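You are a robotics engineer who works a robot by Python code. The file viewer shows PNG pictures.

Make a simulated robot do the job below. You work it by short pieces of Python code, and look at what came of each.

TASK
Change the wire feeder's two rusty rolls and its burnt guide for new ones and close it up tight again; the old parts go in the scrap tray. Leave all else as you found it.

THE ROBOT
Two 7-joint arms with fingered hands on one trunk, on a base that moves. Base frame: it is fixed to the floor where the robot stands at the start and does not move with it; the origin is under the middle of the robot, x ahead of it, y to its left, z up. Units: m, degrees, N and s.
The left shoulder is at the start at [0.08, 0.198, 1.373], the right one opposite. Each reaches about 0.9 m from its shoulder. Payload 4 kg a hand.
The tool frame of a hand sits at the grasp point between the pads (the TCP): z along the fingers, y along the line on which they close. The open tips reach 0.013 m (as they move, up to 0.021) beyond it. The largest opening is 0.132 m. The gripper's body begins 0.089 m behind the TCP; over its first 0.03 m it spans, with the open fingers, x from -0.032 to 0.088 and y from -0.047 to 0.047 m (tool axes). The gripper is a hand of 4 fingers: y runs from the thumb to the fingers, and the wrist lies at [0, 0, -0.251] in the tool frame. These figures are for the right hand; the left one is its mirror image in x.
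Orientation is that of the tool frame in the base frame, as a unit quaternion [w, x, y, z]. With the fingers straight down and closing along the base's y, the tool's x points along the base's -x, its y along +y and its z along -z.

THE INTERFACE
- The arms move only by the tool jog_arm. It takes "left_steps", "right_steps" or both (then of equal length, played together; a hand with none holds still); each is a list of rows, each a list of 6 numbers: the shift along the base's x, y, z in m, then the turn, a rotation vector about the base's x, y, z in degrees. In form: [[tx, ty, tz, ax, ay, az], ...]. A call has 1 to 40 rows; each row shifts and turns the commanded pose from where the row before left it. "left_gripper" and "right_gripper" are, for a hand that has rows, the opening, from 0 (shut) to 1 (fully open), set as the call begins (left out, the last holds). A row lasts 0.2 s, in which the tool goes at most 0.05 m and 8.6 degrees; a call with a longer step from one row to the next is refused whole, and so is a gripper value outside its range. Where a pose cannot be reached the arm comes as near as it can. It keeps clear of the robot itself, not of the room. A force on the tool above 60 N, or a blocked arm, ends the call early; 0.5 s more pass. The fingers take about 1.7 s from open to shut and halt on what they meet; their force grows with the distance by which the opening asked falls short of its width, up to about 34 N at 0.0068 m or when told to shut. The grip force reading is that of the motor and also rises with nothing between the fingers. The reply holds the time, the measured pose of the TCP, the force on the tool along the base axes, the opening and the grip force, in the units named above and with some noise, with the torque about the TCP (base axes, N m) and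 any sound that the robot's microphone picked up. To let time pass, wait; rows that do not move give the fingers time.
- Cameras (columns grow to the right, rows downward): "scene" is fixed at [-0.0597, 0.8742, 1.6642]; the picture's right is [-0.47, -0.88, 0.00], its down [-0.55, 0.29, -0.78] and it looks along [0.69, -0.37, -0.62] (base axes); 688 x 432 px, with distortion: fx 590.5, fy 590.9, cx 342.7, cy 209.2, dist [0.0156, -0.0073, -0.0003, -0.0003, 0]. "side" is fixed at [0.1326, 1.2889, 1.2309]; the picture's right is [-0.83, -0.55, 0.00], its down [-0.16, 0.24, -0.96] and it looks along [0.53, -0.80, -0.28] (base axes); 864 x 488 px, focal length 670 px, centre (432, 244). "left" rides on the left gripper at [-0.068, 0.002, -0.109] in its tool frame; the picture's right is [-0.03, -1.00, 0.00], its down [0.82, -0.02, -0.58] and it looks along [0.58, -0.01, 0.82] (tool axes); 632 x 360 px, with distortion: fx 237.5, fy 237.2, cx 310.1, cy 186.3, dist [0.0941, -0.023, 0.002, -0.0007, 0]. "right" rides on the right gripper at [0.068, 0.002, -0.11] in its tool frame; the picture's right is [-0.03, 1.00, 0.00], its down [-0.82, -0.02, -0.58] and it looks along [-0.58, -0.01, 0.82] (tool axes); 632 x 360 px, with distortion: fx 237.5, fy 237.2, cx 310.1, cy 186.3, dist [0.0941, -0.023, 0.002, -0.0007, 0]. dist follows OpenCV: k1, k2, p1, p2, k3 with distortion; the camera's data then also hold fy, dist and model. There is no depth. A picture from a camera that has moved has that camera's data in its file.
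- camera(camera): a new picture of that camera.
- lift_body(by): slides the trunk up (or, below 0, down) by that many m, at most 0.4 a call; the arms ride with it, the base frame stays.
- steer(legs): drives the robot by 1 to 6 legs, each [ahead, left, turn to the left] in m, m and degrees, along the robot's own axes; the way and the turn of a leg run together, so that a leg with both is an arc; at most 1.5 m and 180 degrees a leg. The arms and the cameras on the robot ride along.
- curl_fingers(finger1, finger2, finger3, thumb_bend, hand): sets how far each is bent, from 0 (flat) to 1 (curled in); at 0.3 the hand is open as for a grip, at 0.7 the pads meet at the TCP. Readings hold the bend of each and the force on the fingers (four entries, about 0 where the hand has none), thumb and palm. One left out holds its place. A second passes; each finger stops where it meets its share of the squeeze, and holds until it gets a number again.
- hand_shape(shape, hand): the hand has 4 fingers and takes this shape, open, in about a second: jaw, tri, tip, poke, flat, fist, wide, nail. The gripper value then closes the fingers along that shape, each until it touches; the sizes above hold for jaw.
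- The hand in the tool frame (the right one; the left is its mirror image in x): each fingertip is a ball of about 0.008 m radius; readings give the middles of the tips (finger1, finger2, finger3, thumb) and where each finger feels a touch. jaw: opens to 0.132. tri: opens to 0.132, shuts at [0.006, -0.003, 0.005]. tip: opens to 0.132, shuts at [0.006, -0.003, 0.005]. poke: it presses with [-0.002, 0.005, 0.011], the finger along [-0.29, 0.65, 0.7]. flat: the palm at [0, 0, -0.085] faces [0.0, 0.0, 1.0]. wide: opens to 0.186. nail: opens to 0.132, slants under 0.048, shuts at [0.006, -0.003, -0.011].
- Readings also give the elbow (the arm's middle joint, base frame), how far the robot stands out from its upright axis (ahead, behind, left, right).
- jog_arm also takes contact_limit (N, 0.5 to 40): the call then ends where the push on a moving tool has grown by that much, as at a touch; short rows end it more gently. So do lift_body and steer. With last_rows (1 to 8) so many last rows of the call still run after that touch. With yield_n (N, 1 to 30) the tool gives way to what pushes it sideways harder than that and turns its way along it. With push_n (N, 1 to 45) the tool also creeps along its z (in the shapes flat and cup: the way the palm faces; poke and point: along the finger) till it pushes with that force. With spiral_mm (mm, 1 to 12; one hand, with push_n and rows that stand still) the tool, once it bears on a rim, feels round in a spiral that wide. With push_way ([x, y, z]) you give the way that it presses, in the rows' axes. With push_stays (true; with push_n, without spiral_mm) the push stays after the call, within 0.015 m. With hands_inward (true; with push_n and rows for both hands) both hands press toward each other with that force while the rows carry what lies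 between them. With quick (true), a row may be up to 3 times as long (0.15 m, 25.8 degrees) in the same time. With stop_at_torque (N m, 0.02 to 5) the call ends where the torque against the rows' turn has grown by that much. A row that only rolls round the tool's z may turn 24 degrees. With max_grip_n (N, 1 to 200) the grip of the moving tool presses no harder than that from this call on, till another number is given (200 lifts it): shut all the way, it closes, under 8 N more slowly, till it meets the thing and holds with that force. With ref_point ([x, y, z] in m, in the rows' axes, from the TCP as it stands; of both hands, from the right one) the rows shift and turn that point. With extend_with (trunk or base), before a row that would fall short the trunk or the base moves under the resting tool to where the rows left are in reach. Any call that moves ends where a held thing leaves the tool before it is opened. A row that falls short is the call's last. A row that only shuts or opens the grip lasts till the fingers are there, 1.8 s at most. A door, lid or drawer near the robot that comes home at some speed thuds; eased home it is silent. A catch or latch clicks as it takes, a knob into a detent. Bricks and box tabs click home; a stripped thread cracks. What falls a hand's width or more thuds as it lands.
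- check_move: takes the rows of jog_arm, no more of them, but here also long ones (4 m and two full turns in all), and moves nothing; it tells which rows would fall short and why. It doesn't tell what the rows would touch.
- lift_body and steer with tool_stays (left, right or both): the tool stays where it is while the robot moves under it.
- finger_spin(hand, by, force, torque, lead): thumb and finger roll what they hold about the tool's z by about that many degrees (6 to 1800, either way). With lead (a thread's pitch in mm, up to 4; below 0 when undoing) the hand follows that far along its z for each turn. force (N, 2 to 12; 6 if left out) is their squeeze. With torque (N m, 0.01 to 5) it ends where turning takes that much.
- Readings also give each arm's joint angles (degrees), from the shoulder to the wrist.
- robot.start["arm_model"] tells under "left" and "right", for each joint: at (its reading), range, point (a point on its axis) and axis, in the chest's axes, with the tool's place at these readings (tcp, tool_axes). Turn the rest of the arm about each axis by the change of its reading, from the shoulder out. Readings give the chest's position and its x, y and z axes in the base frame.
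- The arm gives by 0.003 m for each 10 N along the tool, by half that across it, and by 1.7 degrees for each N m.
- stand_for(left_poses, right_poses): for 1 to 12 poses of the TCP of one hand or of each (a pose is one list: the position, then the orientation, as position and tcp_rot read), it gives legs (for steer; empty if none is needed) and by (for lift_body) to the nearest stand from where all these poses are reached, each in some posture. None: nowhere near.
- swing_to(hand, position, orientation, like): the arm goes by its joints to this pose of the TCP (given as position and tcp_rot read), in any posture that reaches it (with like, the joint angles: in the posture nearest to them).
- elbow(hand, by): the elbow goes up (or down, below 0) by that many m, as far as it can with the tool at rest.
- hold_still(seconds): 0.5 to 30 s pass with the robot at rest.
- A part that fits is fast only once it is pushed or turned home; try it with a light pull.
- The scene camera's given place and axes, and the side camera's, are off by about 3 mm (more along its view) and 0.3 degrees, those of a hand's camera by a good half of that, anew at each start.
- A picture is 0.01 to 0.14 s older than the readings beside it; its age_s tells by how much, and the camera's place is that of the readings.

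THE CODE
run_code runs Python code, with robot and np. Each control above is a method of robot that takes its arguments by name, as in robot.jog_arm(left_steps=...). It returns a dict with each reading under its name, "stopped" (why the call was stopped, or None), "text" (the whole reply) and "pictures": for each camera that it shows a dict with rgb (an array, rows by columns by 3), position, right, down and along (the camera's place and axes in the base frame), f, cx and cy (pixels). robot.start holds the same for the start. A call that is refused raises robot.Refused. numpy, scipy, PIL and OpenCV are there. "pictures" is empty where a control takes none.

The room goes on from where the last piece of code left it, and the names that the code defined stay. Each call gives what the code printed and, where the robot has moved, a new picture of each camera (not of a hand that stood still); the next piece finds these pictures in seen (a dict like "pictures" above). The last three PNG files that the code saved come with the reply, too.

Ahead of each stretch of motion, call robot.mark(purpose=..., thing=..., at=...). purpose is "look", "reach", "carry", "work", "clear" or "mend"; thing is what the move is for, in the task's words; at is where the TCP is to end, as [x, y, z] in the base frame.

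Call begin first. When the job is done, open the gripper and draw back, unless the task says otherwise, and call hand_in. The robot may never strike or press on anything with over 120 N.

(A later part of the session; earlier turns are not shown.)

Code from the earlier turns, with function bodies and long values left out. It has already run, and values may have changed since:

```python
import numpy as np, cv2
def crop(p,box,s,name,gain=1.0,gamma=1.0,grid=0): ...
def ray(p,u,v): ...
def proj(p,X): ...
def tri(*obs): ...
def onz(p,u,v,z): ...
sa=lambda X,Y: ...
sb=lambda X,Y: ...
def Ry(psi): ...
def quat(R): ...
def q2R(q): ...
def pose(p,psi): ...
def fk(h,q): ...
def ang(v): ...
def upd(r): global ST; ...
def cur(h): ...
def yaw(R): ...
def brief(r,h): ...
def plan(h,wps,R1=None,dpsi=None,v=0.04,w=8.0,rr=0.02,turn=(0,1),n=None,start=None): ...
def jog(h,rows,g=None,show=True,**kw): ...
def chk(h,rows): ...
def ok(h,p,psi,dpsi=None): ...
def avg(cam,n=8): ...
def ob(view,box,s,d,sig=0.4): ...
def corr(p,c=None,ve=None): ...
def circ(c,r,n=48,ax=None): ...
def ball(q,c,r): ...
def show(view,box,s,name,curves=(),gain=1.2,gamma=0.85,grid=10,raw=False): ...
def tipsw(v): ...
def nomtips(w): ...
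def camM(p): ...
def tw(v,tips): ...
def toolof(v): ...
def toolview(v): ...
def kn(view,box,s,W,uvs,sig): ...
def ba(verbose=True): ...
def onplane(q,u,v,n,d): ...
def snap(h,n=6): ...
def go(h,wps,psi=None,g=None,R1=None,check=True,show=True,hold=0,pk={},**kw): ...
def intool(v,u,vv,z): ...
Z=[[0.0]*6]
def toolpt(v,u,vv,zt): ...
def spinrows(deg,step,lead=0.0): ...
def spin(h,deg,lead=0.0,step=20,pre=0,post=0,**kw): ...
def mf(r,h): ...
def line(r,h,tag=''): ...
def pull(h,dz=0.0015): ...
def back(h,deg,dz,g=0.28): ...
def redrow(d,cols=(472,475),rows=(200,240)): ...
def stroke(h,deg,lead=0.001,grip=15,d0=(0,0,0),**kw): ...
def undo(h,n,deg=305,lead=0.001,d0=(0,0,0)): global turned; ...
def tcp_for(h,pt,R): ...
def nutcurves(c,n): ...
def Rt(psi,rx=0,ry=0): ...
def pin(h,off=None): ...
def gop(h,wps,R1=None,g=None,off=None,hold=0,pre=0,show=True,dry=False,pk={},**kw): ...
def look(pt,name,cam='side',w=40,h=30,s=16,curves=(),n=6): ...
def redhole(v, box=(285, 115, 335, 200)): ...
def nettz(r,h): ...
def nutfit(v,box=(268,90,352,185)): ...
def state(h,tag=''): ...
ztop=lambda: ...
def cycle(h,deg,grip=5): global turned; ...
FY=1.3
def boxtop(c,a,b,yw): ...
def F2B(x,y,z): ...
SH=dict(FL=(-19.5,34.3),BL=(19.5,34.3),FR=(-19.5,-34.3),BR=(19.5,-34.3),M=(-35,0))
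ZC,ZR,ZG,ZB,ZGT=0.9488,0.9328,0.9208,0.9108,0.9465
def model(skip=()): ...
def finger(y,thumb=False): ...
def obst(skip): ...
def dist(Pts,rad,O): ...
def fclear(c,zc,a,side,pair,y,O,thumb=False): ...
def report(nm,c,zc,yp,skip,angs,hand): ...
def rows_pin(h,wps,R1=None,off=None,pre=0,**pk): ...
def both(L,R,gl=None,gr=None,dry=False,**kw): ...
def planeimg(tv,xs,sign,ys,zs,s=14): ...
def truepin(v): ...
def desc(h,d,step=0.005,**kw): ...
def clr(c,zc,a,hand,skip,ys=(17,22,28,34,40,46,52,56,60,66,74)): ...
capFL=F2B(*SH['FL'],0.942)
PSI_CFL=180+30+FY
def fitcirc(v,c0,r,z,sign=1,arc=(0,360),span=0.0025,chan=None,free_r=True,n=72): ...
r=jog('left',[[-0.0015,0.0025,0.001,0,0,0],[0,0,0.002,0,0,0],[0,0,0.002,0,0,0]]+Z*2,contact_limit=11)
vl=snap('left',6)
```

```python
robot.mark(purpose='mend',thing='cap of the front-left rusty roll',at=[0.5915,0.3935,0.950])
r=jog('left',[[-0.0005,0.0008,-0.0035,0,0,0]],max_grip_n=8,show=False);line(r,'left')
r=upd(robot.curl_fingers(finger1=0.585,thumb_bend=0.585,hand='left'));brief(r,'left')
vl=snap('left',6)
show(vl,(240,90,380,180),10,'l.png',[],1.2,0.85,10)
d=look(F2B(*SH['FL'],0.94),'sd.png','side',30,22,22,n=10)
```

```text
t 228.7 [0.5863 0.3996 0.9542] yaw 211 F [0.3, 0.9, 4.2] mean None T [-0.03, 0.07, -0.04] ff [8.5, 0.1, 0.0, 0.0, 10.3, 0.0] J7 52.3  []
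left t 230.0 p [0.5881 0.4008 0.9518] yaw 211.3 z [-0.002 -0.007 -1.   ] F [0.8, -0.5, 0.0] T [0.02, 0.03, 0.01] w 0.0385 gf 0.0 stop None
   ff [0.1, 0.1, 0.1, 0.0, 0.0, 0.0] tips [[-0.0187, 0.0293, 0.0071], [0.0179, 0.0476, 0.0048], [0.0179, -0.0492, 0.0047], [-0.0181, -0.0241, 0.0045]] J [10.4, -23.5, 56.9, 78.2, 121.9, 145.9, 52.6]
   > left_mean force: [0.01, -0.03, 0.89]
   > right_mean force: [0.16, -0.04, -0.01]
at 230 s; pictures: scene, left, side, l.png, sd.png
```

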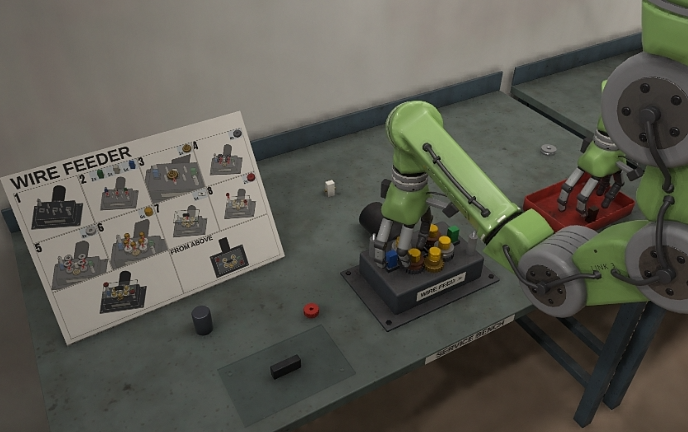

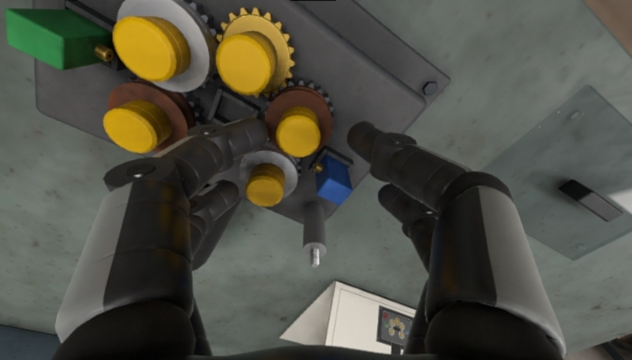

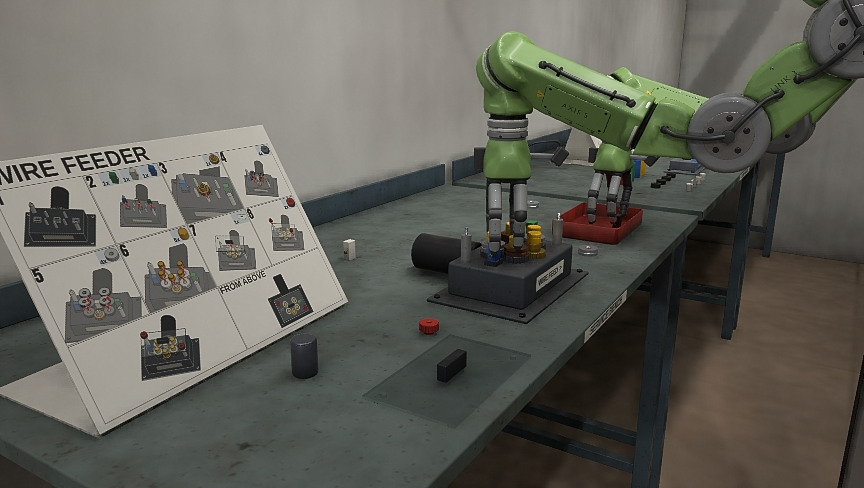

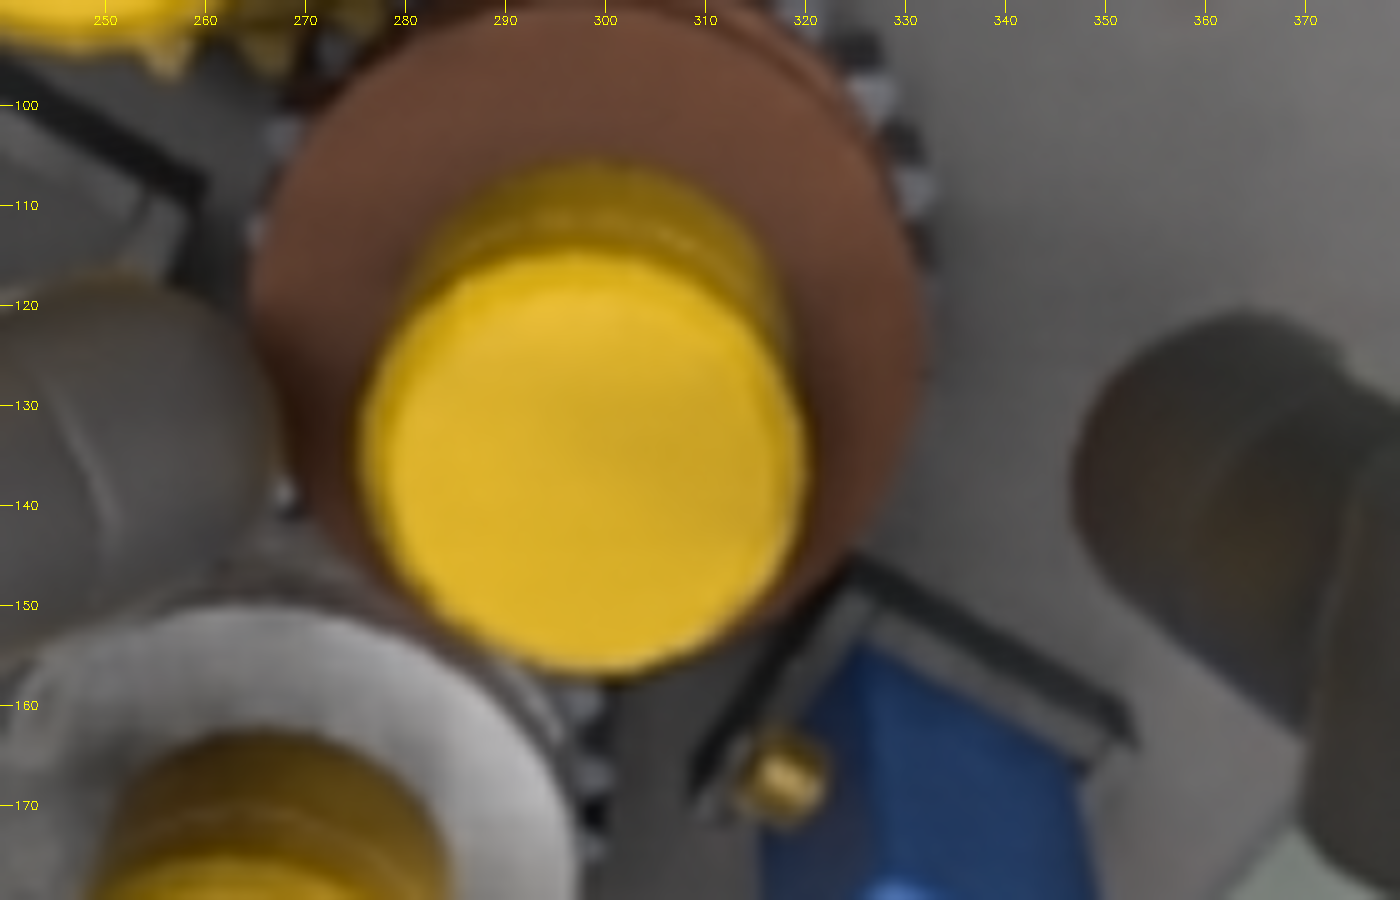

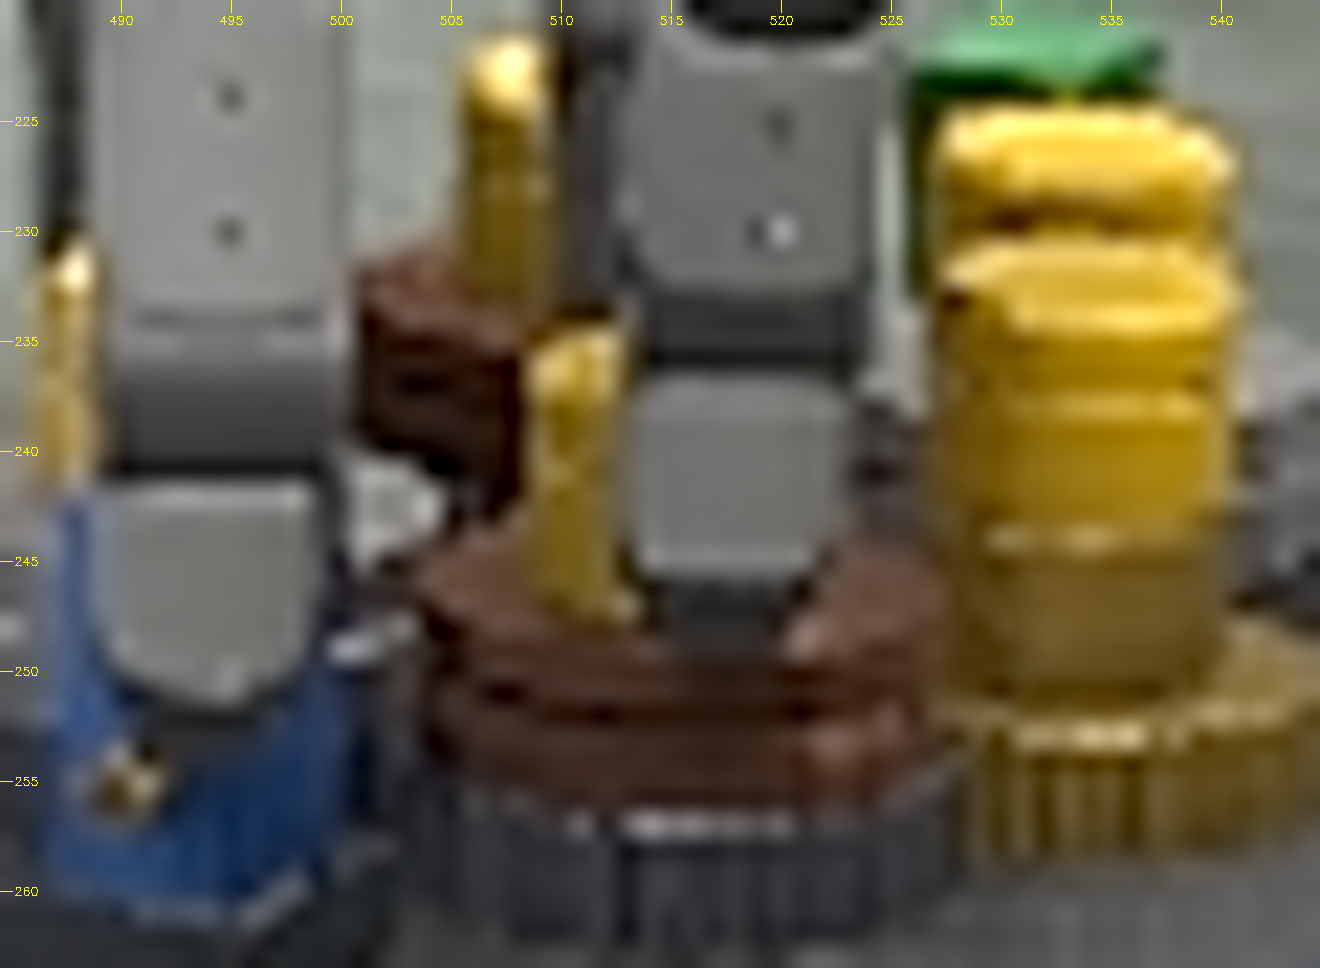

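```python
c,r_,e,n=fitcirc(vl,capFL,0.0108,ZC+0.0005,chan=(0,1,0));p,R=toolof(vl);print(c,r_,e,R.T@(c-p),truepin(vl),pin('left'))
# reference: the first close view had the cap centred at reading pin (0.5762,0.3835)+(-0.3,+0.8) mm
tgt=np.array([0.5757,0.3843,0.9425])+R@np.array([0,-0.0015,0])
print(tgt-pin('left'))
r=gop('left',[tgt],Ry(PSI_CFL),pk=dict(v=0.005),hold=1)
vl=snap('left',6);c,r_,e,n=fitcirc(vl,capFL,0.0108,ZC+0.0005,chan=(0,1,0));p,R=toolof(vl);print(c,r_,e,R.T@(c-p))
show(vl,(240,90,380,180),10,'l.png',[],1.2,0.85,10)
```

```text
[0.5738 0.3857 0.9493] 0.010753330972872071 0.09803765834694514 [-0.0189  0.0063  0.0019] [0.5712 0.3915 0.9462] [0.5727 0.3914 0.9469]
[ 0.0022 -0.0058 -0.0044]
left t 230.8 p [0.5902 0.3936 0.947 ] yaw 211.3 z [-0.001  0.002 -1.   ] F [1.0, -1.6, -0.6] T [-0.02, 0.01, -0.02] w 0.0422 gf 0.0 stop None
   ff [0.0, 0.0, 0.0, 0.1, 0.0, 0.0] tips [[-0.0187, 0.0293, 0.0071], [0.0179, 0.0476, 0.0048], [0.0179, -0.0492, 0.0047], [-0.0186, -0.0282, 0.0049]] J [9.1, -22.9, 55.3, 78.9, 122.4, 144.6, 54.7]
   > left joints allow a turn about the tool's z of: [180.0, -130.0]
[0.5731 0.384  0.9493] 0.010755976195668605 0.08488845764174305 [-0.0175  0.0007 -0.0033]
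at 231 s; pictures: scene, left, side, l.png
```

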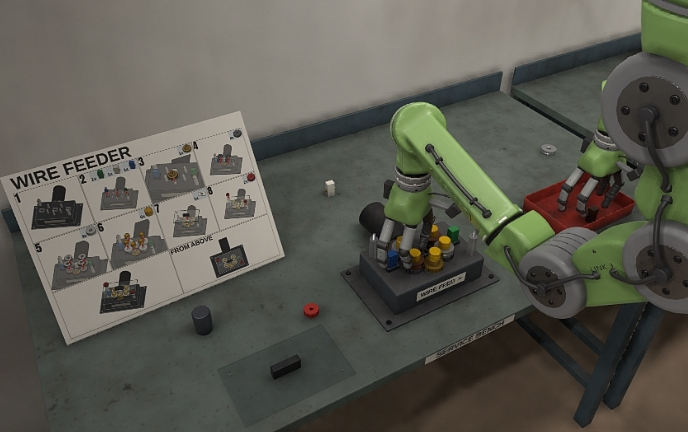

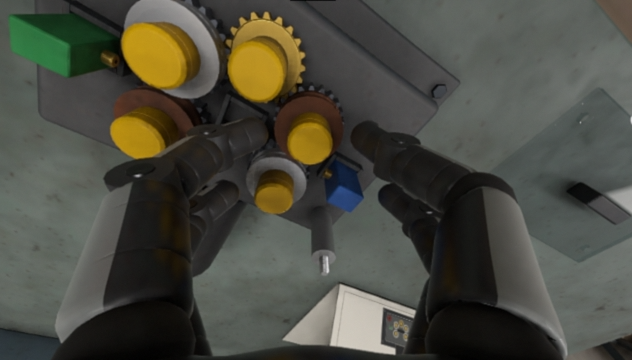

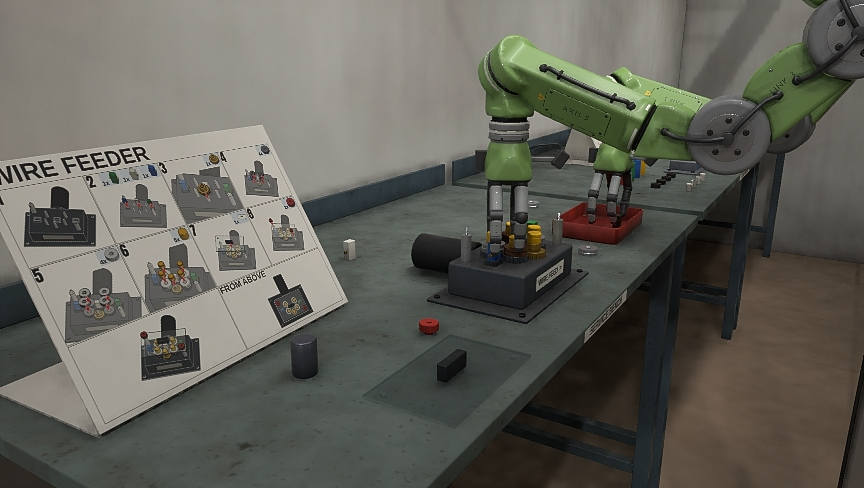

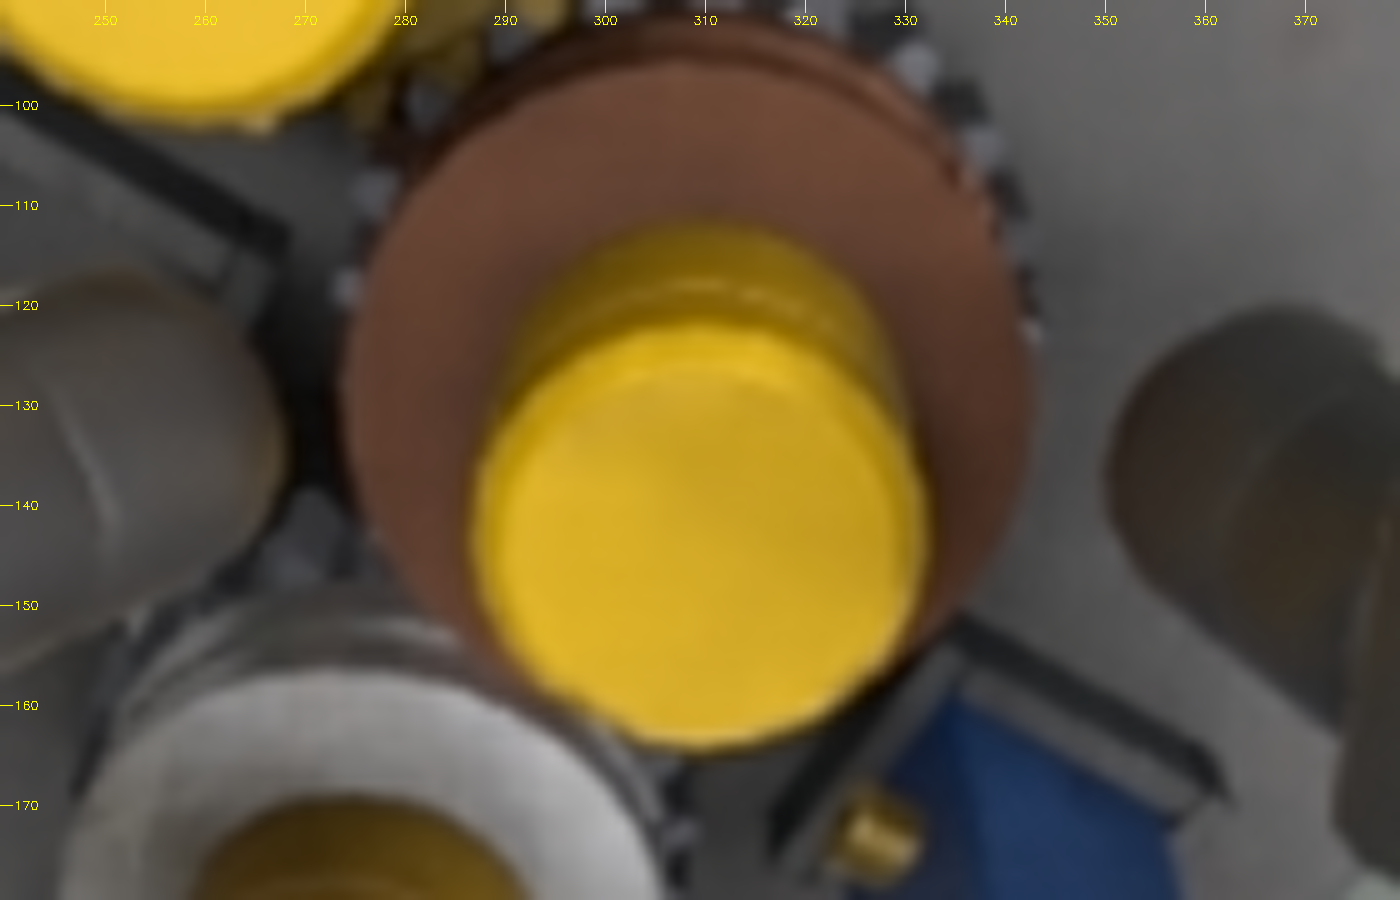

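```python
r=jog('left',[[0.0009,0.0005,0,0,0,0]],show=False)
r=upd(robot.curl_fingers(finger1=0.72,thumb_bend=0.657,hand='left'));brief(r,'left');print(r['left_bend'])
vl=snap('left',6)
show(vl,(240,90,380,180),10,'l.png',[],1.2,0.85,10)
```

```text
left t 232.5 p [0.5898 0.3933 0.9466] yaw 211.3 z [ 0.002  0.001 -1.   ] F [-1.2, 1.2, 1.2] T [0.01, 0.04, -0.02] w 0.0213 gf 1.3 stop None
   ff [1.0, 0.0, 0.1, 0.0, 1.6, 0.1] tips [[-0.0177, 0.0202, 0.0062], [0.0179, 0.0476, 0.0048], [0.0179, -0.0492, 0.0047], [-0.0178, -0.0169, 0.0061]] J [9.1, -22.7, 55.3, 78.7, 122.4, 144.6, 54.7]
   > left_mean force: [0.17, -0.02, 0.03]
   > left_touch: [[-0.0163, 0.0177, 0.014], -, -, [-0.0184, -0.0095, 0.0065]]
   > right_mean force: [-0.02, 0.1, 0.12]
[0.63, 0.45, 0.45, 0.66]
at 232 s; pictures: scene, left, side, l.png
```

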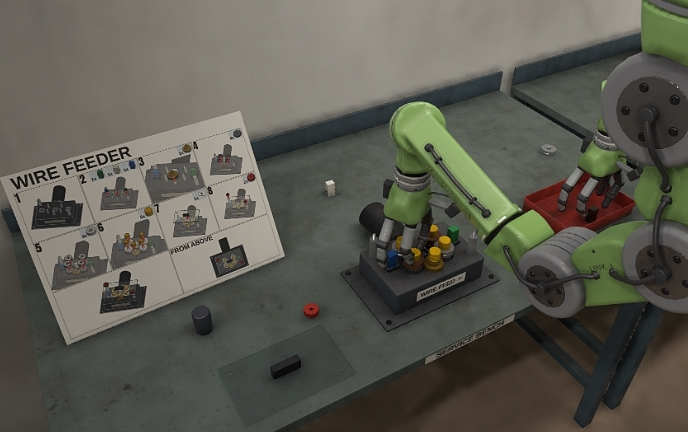

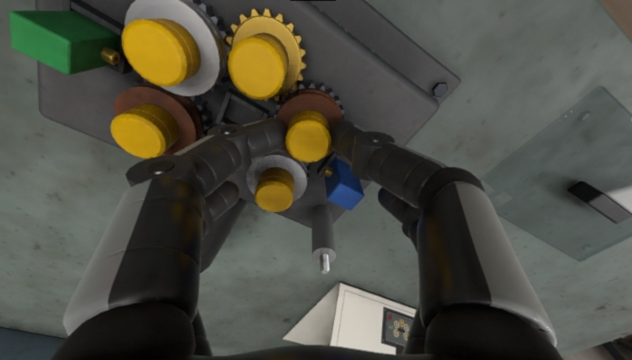

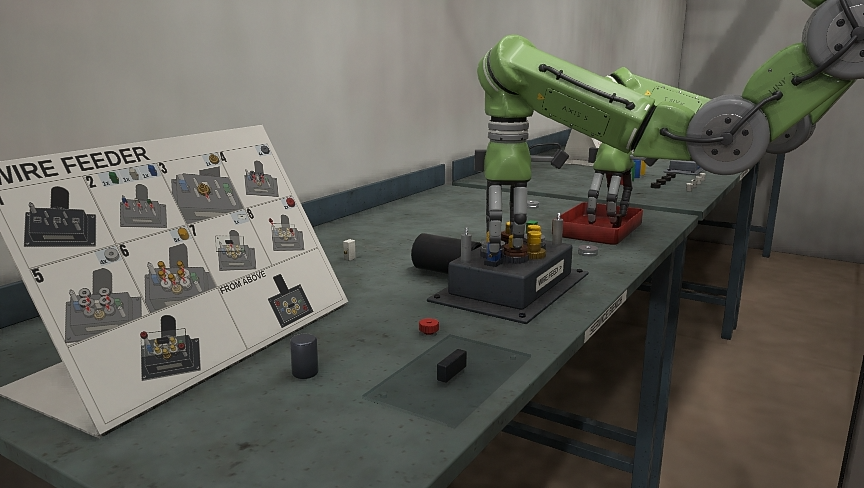

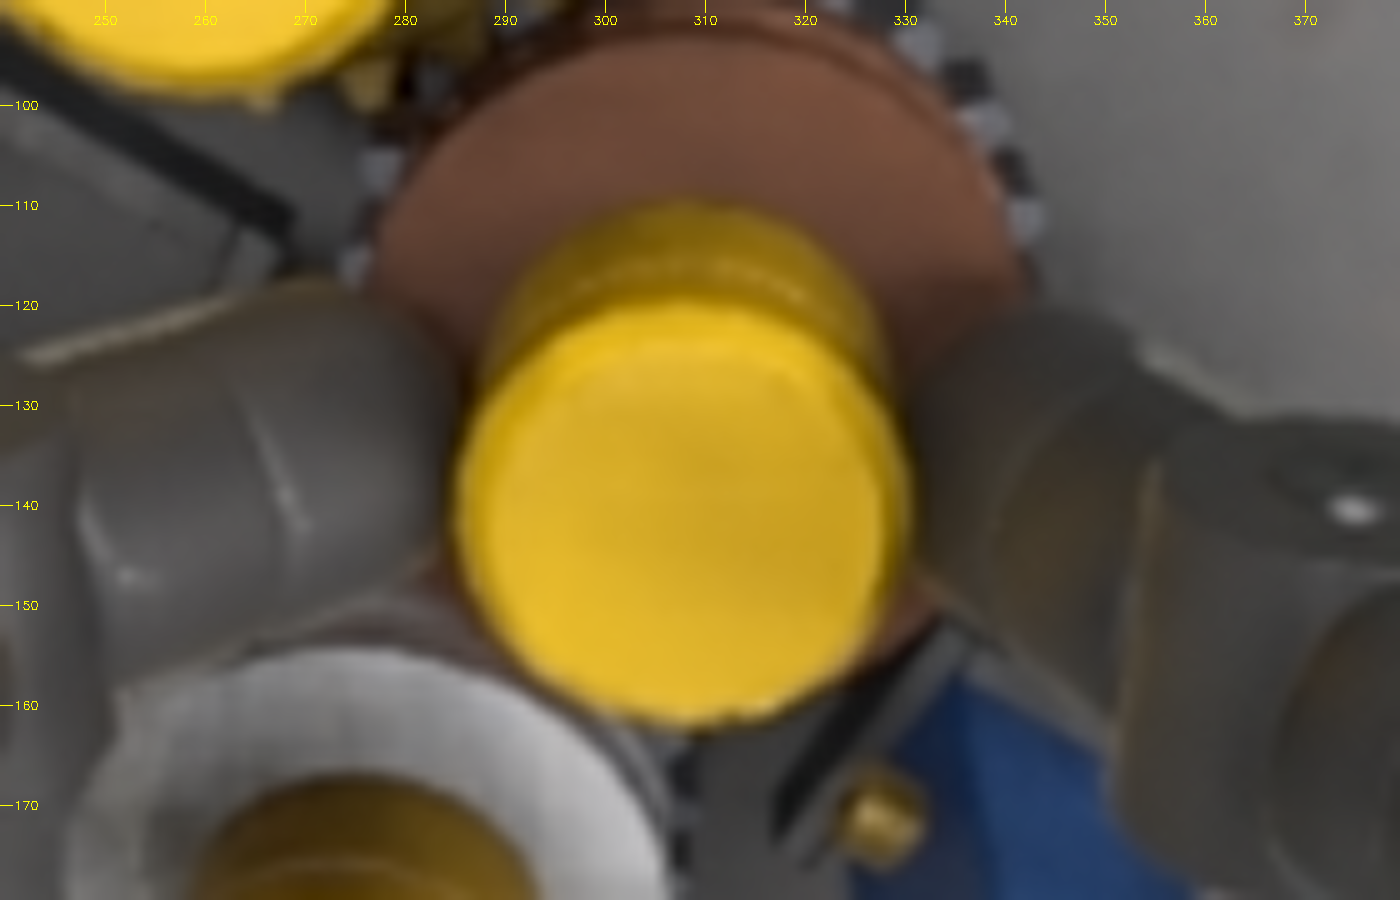

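```python
VCAP0=vl;CAPFL_TCP=cur('left')[0].copy()
r=jog('left',[[0,0,0.001,0,0,0]]+Z*2);print(r['left_bend'])
vl=snap('left',6)
show(vl,(240,90,380,180),10,'l.png',[],1.2,0.85,10)
```

```text
left t 233.6 p [0.5897 0.3933 0.9472] yaw 211.3 z [ 0.002  0.001 -1.   ] F [-0.1, -0.4, 0.2] T [0.0, 0.02, 0.03] w 0.0202 gf 0.7 stop None
   ff [1.2, 0.0, 0.0, 0.1, 1.2, 0.0] tips [[-0.0177, 0.0192, 0.0059], [0.0179, 0.0476, 0.0048], [0.0179, -0.0492, 0.0047], [-0.0178, -0.0169, 0.0061]] J [9.2, -22.7, 55.5, 78.6, 122.3, 144.8, 54.5]
   > left_mean force: [-0.2, 0.12, 0.18]
   > left_touch: [[-0.0182, 0.0119, 0.0063], -, -, [-0.0195, -0.0107, 0.0056]]
   > right_mean force: [0.07, 0.14, 0.03]
   > left joints allow a turn about the tool's z of: [190.0, -130.0]
[0.63, 0.45, 0.45, 0.66]
at 234 s; pictures: scene, side, l.png
```

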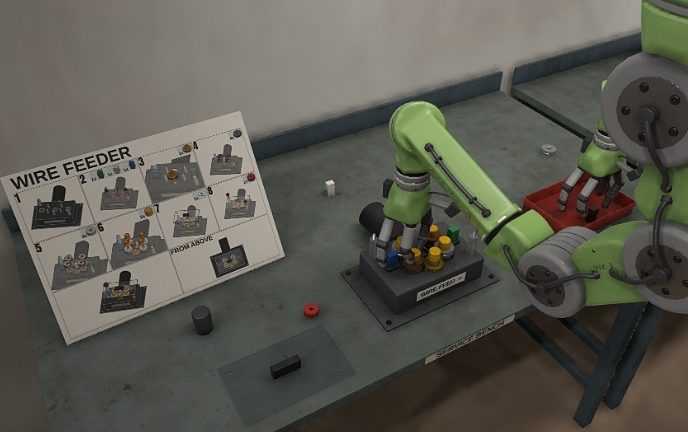

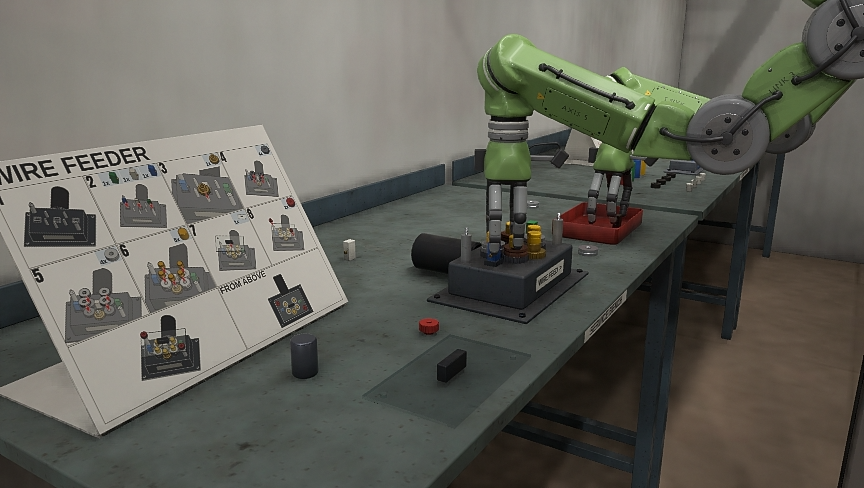

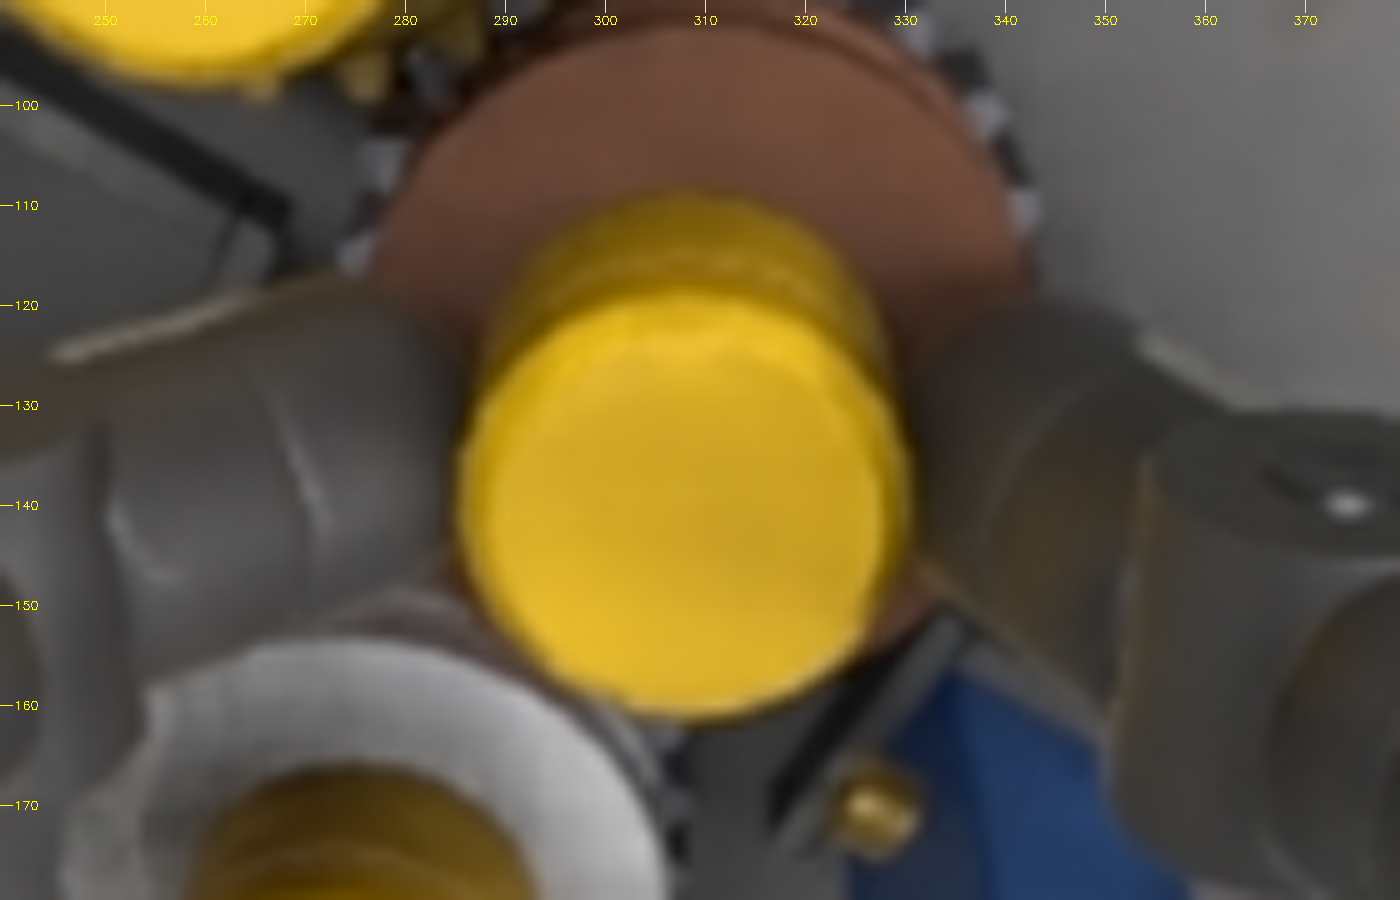

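```python
r=upd(robot.curl_fingers(finger1=0.72,hand='left'));brief(r,'left');print(r['left_bend'])
vl=snap('left',6)
show(vl,(240,90,380,180),10,'l.png',[],1.2,0.85,10)
```

```text
left t 234.6 p [0.5895 0.3935 0.9475] yaw 211.3 z [ 0.002  0.001 -1.   ] F [0.4, -0.1, 1.3] T [-0.01, 0.04, 0.01] w 0.0192 gf 2.7 stop None
   ff [2.9, 0.0, 0.0, 0.0, 2.6, 0.1] tips [[-0.019, 0.0163, 0.0066], [0.0179, 0.0476, 0.0048], [0.0179, -0.0492, 0.0047], [-0.0196, -0.017, 0.006]] J [9.2, -22.8, 55.5, 78.7, 122.3, 144.8, 54.5]
   > left_mean force: [0.12, -0.32, 0.08]
   > left_touch: [[-0.0187, 0.011, 0.0063], -, -, [-0.0194, -0.0111, 0.0052]]
   > right_mean force: [0.23, 0.22, 0.17]
[0.64, 0.45, 0.45, 0.66]
at 235 s; pictures: scene, side, l.png
```

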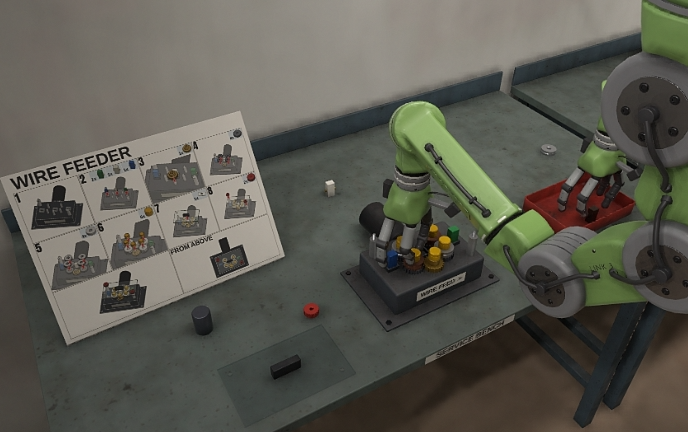

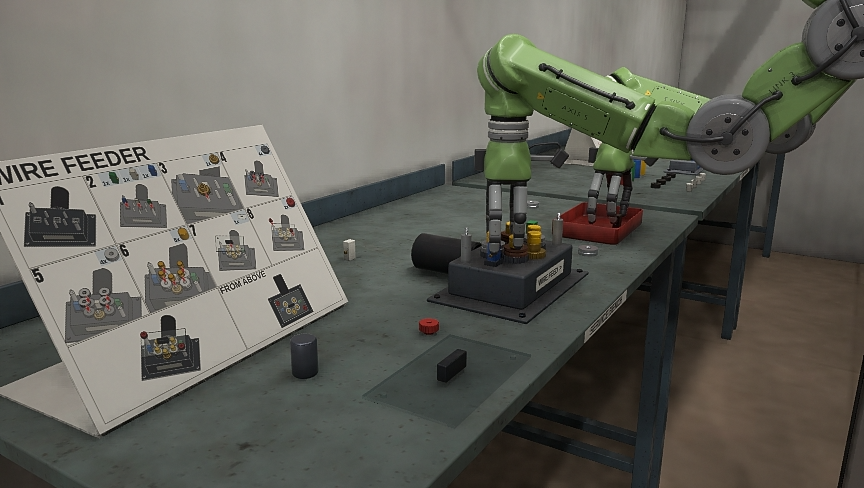

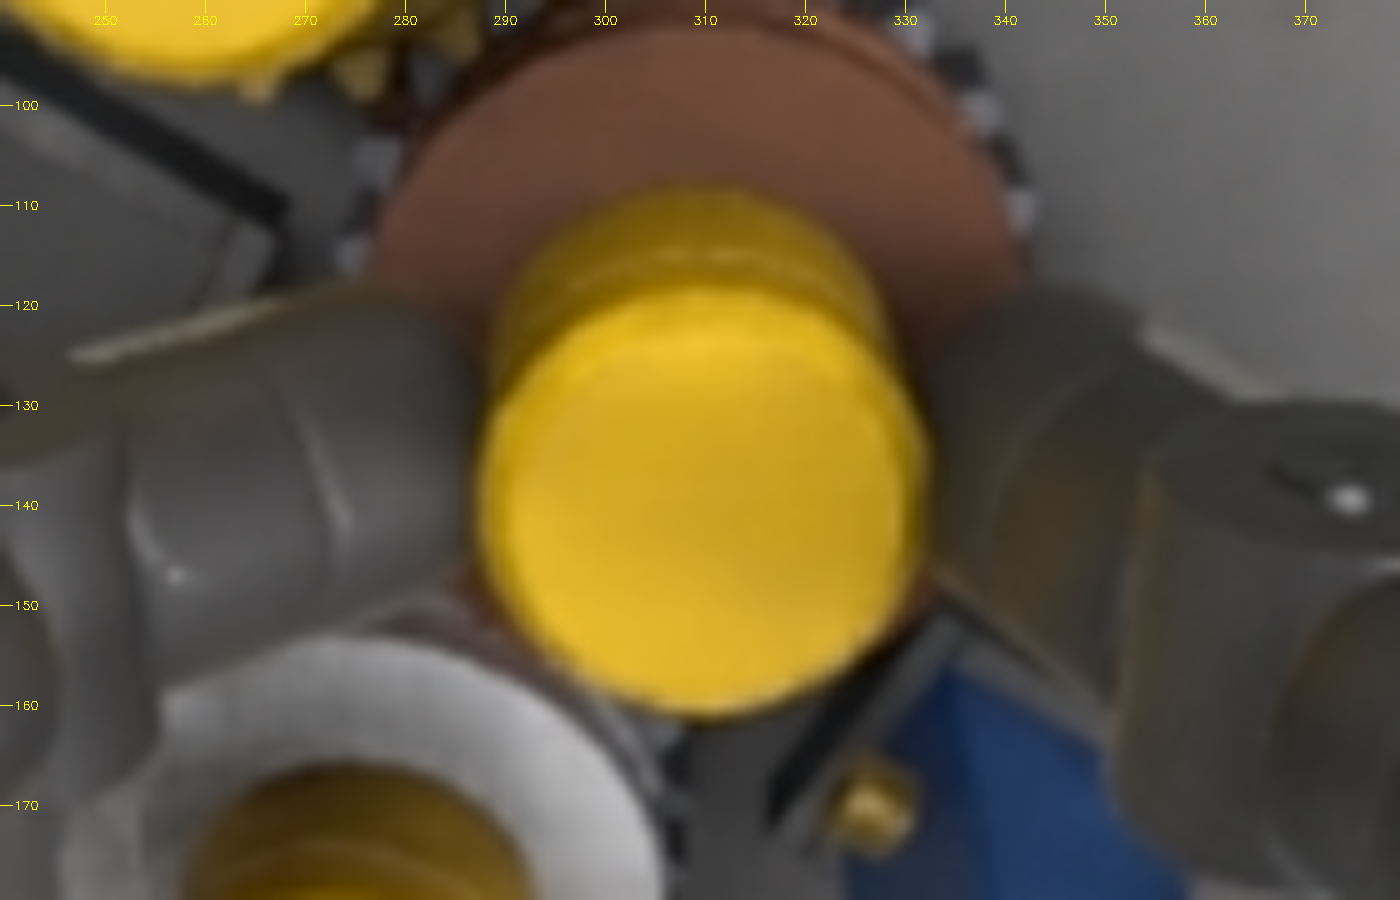

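```python
VCAP0=vl;CAPFL_TCP=cur('left')[0].copy()
robot.mark(purpose='carry',thing='cap of the front-left rusty roll',at=(CAPFL_TCP+[0,0,0.02]).tolist())
r=jog('left',[[0,0,0.003,0,0,0]]+[[0,0,0.005,0,0,0]]*3+[[0,0,0.002,0,0,0]],contact_limit=4)
vl=snap('left',6);VCAP1=vl;CAPFL_TCP1=cur('left')[0].copy()
show(vl,(240,70,380,180),10,'l.png',[],1.2,0.85,10)
d=look(F2B(*SH['FL'],0.945),'sd.png','side',30,22,22,n=10);DCAP1=d
```

```text
left t 235.9 p [0.5912 0.3946 0.9685] yaw 211.3 z [ 0.002  0.001 -1.   ] F [0.1, -0.4, 0.9] T [0.0, -0.01, 0.0] w 0.0192 gf 2.4 stop None
   ff [2.6, 0.0, 0.0, 0.0, 2.5, 0.1] tips [[-0.019, 0.0163, 0.0066], [0.0179, 0.0476, 0.0048], [0.0179, -0.0492, 0.0047], [-0.0196, -0.017, 0.006]] J [9.2, -24.3, 60.7, 77.1, 118.6, 149.4, 50.8]
   > left_touch: [[-0.0192, 0.0112, 0.006], -, -, [-0.02, -0.0105, 0.006]]
   > left joints allow a turn about the tool's z of: [150.0, -130.0]
at 236 s; pictures: scene, left, side, l.png, sd.png
```

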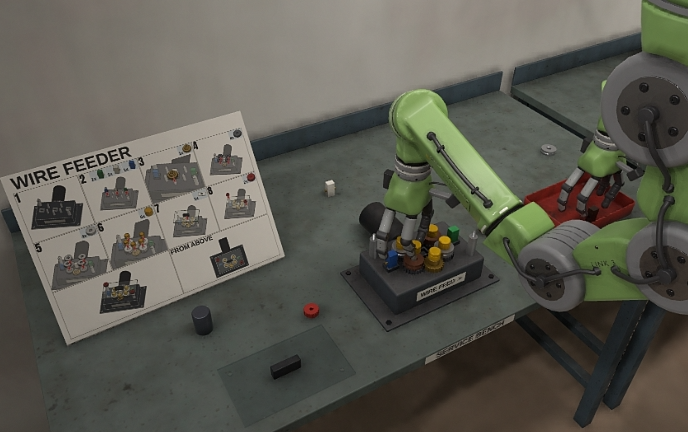

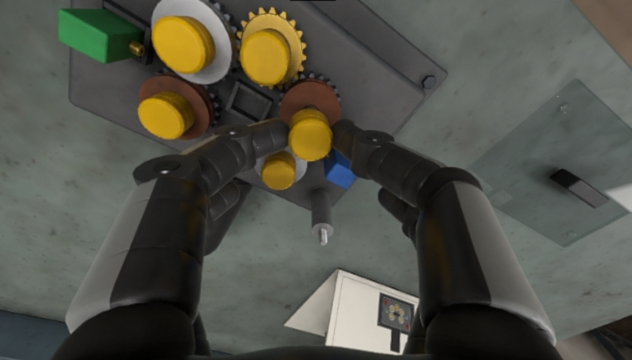

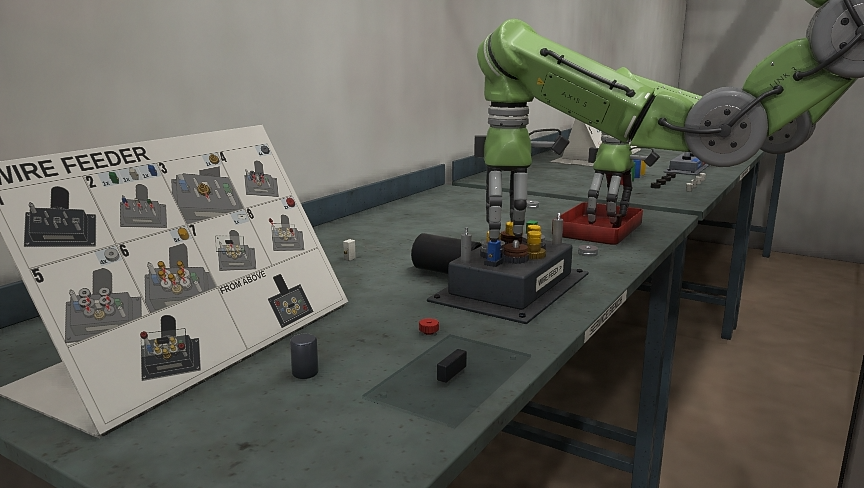

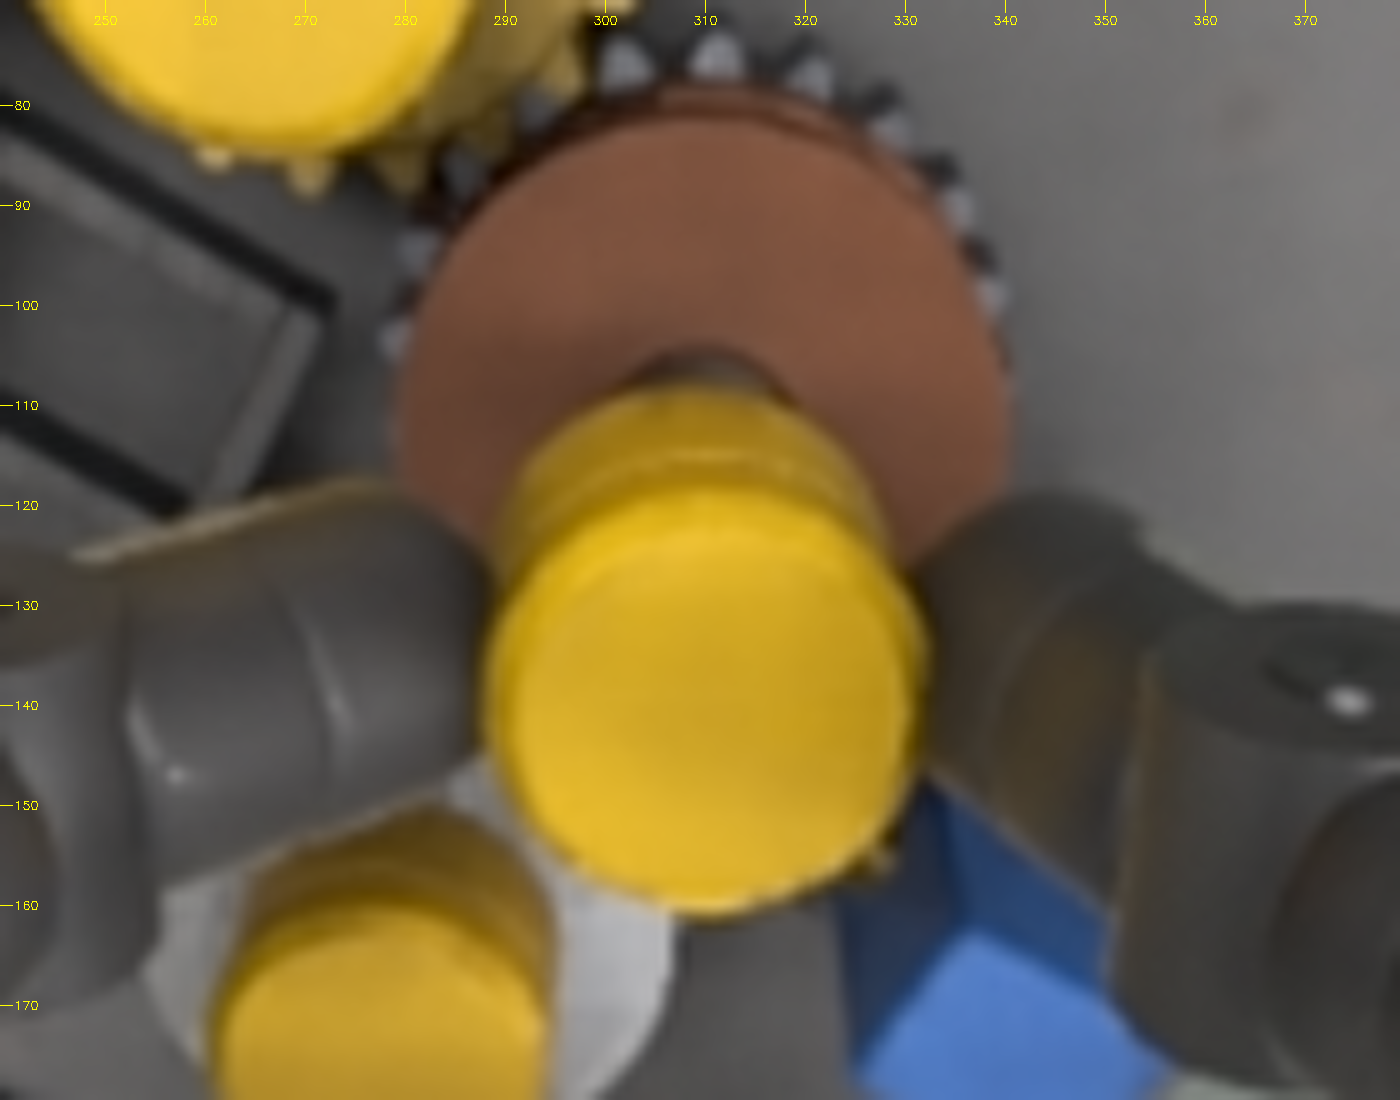

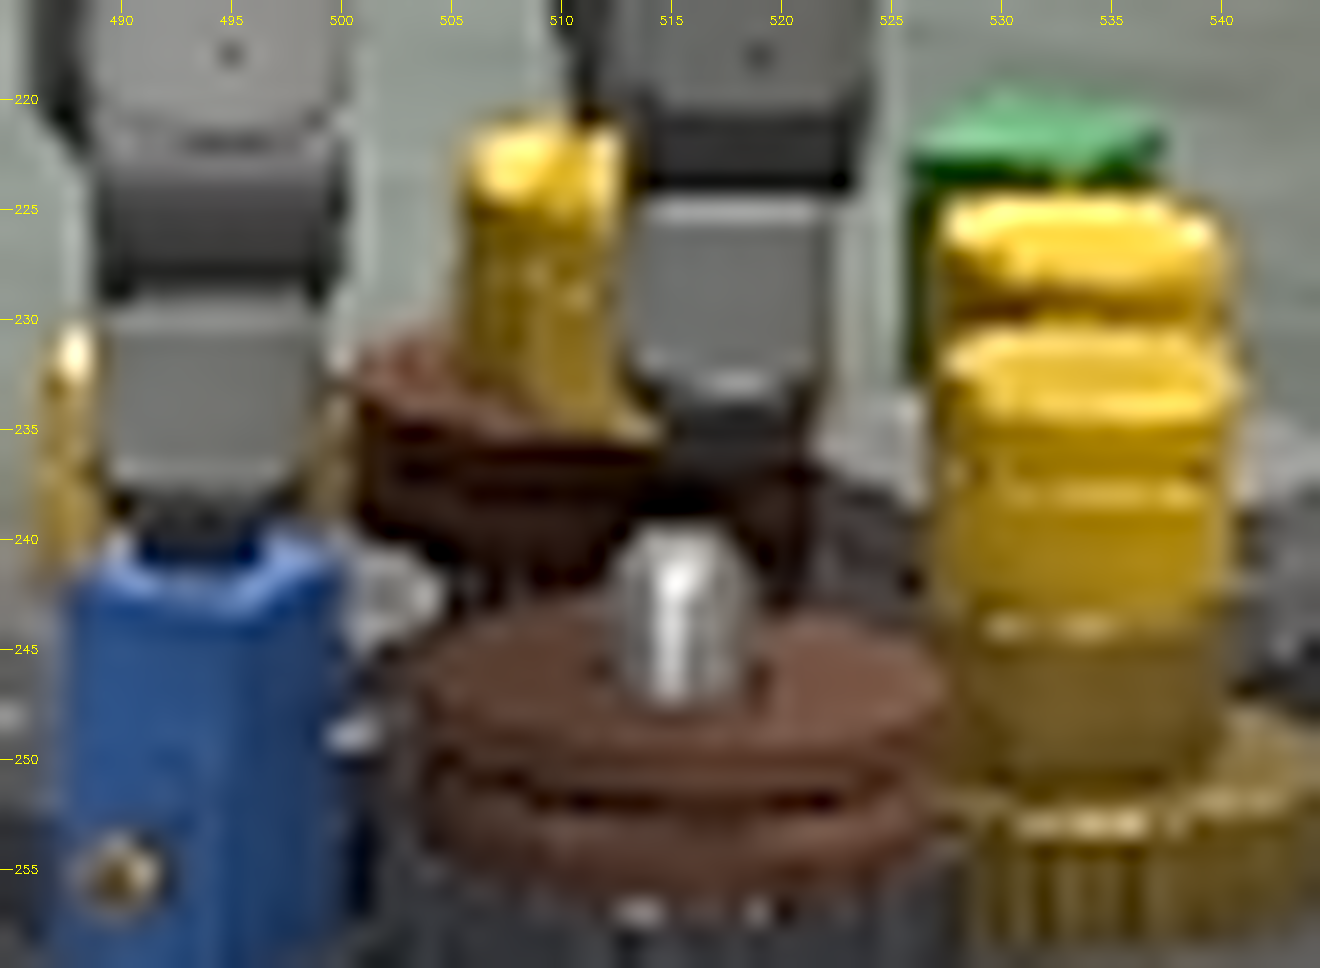

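```python
PSI_RFL=26+FY
pl=pin('left');pr=pin('right')
L_=rows_pin('left',[[pl[0],pl[1]+0.005,0.99],[0.585,0.63,0.99]],Ry(PSI_CFL),v=0.035,rr=0.02)
R_=rows_pin('right',[[pr[0],pr[1],0.925],[0.575,0.2,0.99],[capFL[0],capFL[1],0.982]],Ry(PSI_RFL),v=0.04,rr=0.03,turn=(0.1,1))
print(len(L_),len(R_))
n=max(len(L_),len(R_))
Pl=cur('left')[0]+np.cumsum(np.array(L_+Z*(n-len(L_)))[:,:3],0);Pr=cur('right')[0]+np.cumsum(np.array(R_)[:,:3],0)
print(np.linalg.norm(Pl-Pr,axis=1).round(3))
robot.mark(purpose='reach',thing='front-left rusty roll',at=Pr[-1].tolist())
r=both(L_,R_)
vr=snap('right',6)
c,r_,e,n=fitcirc(vr,capFL,0.018,ZR,chan=(1,0,-1));print(c,r_,e,n,'true pin',truepin(vr),'read pin',pin('right'))
show(vr,(220,40,400,170),8,'r.png',[circ(c,r_)],1.3,0.8,10)
```

```text
10 15
[0.475 0.481 0.478 0.473 0.467 0.462 0.457 0.452 0.433 0.399 0.359 0.319
 0.279 0.254 0.246]
L t 240.1 [0.6007 0.64   0.9929] yaw 211 F [0.5, -0.6, -0.2] mean None T [0.03, -0.01, 0.0] ff [2.6, 0.0, 0.0, 0.1, 2.5, 0.0] J7 24.6  []
R t 240.1 [0.5907 0.3935 0.987 ] yaw 28 F [0.2, -0.1, -0.2] mean None T [0.02, -0.01, 0.02] ff [0.0, 0.0, 0.0, 0.0, 0.1, 0.0] J7 65.7  []
[0.5756 0.3844 0.9328] 0.01865311655986597 0.19884144869594145 72 true pin [0.5748 0.3854 0.9825] read pin [0.5747 0.3851 0.9821]
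at 240 s; pictures: scene, right, left, side, r.png
```

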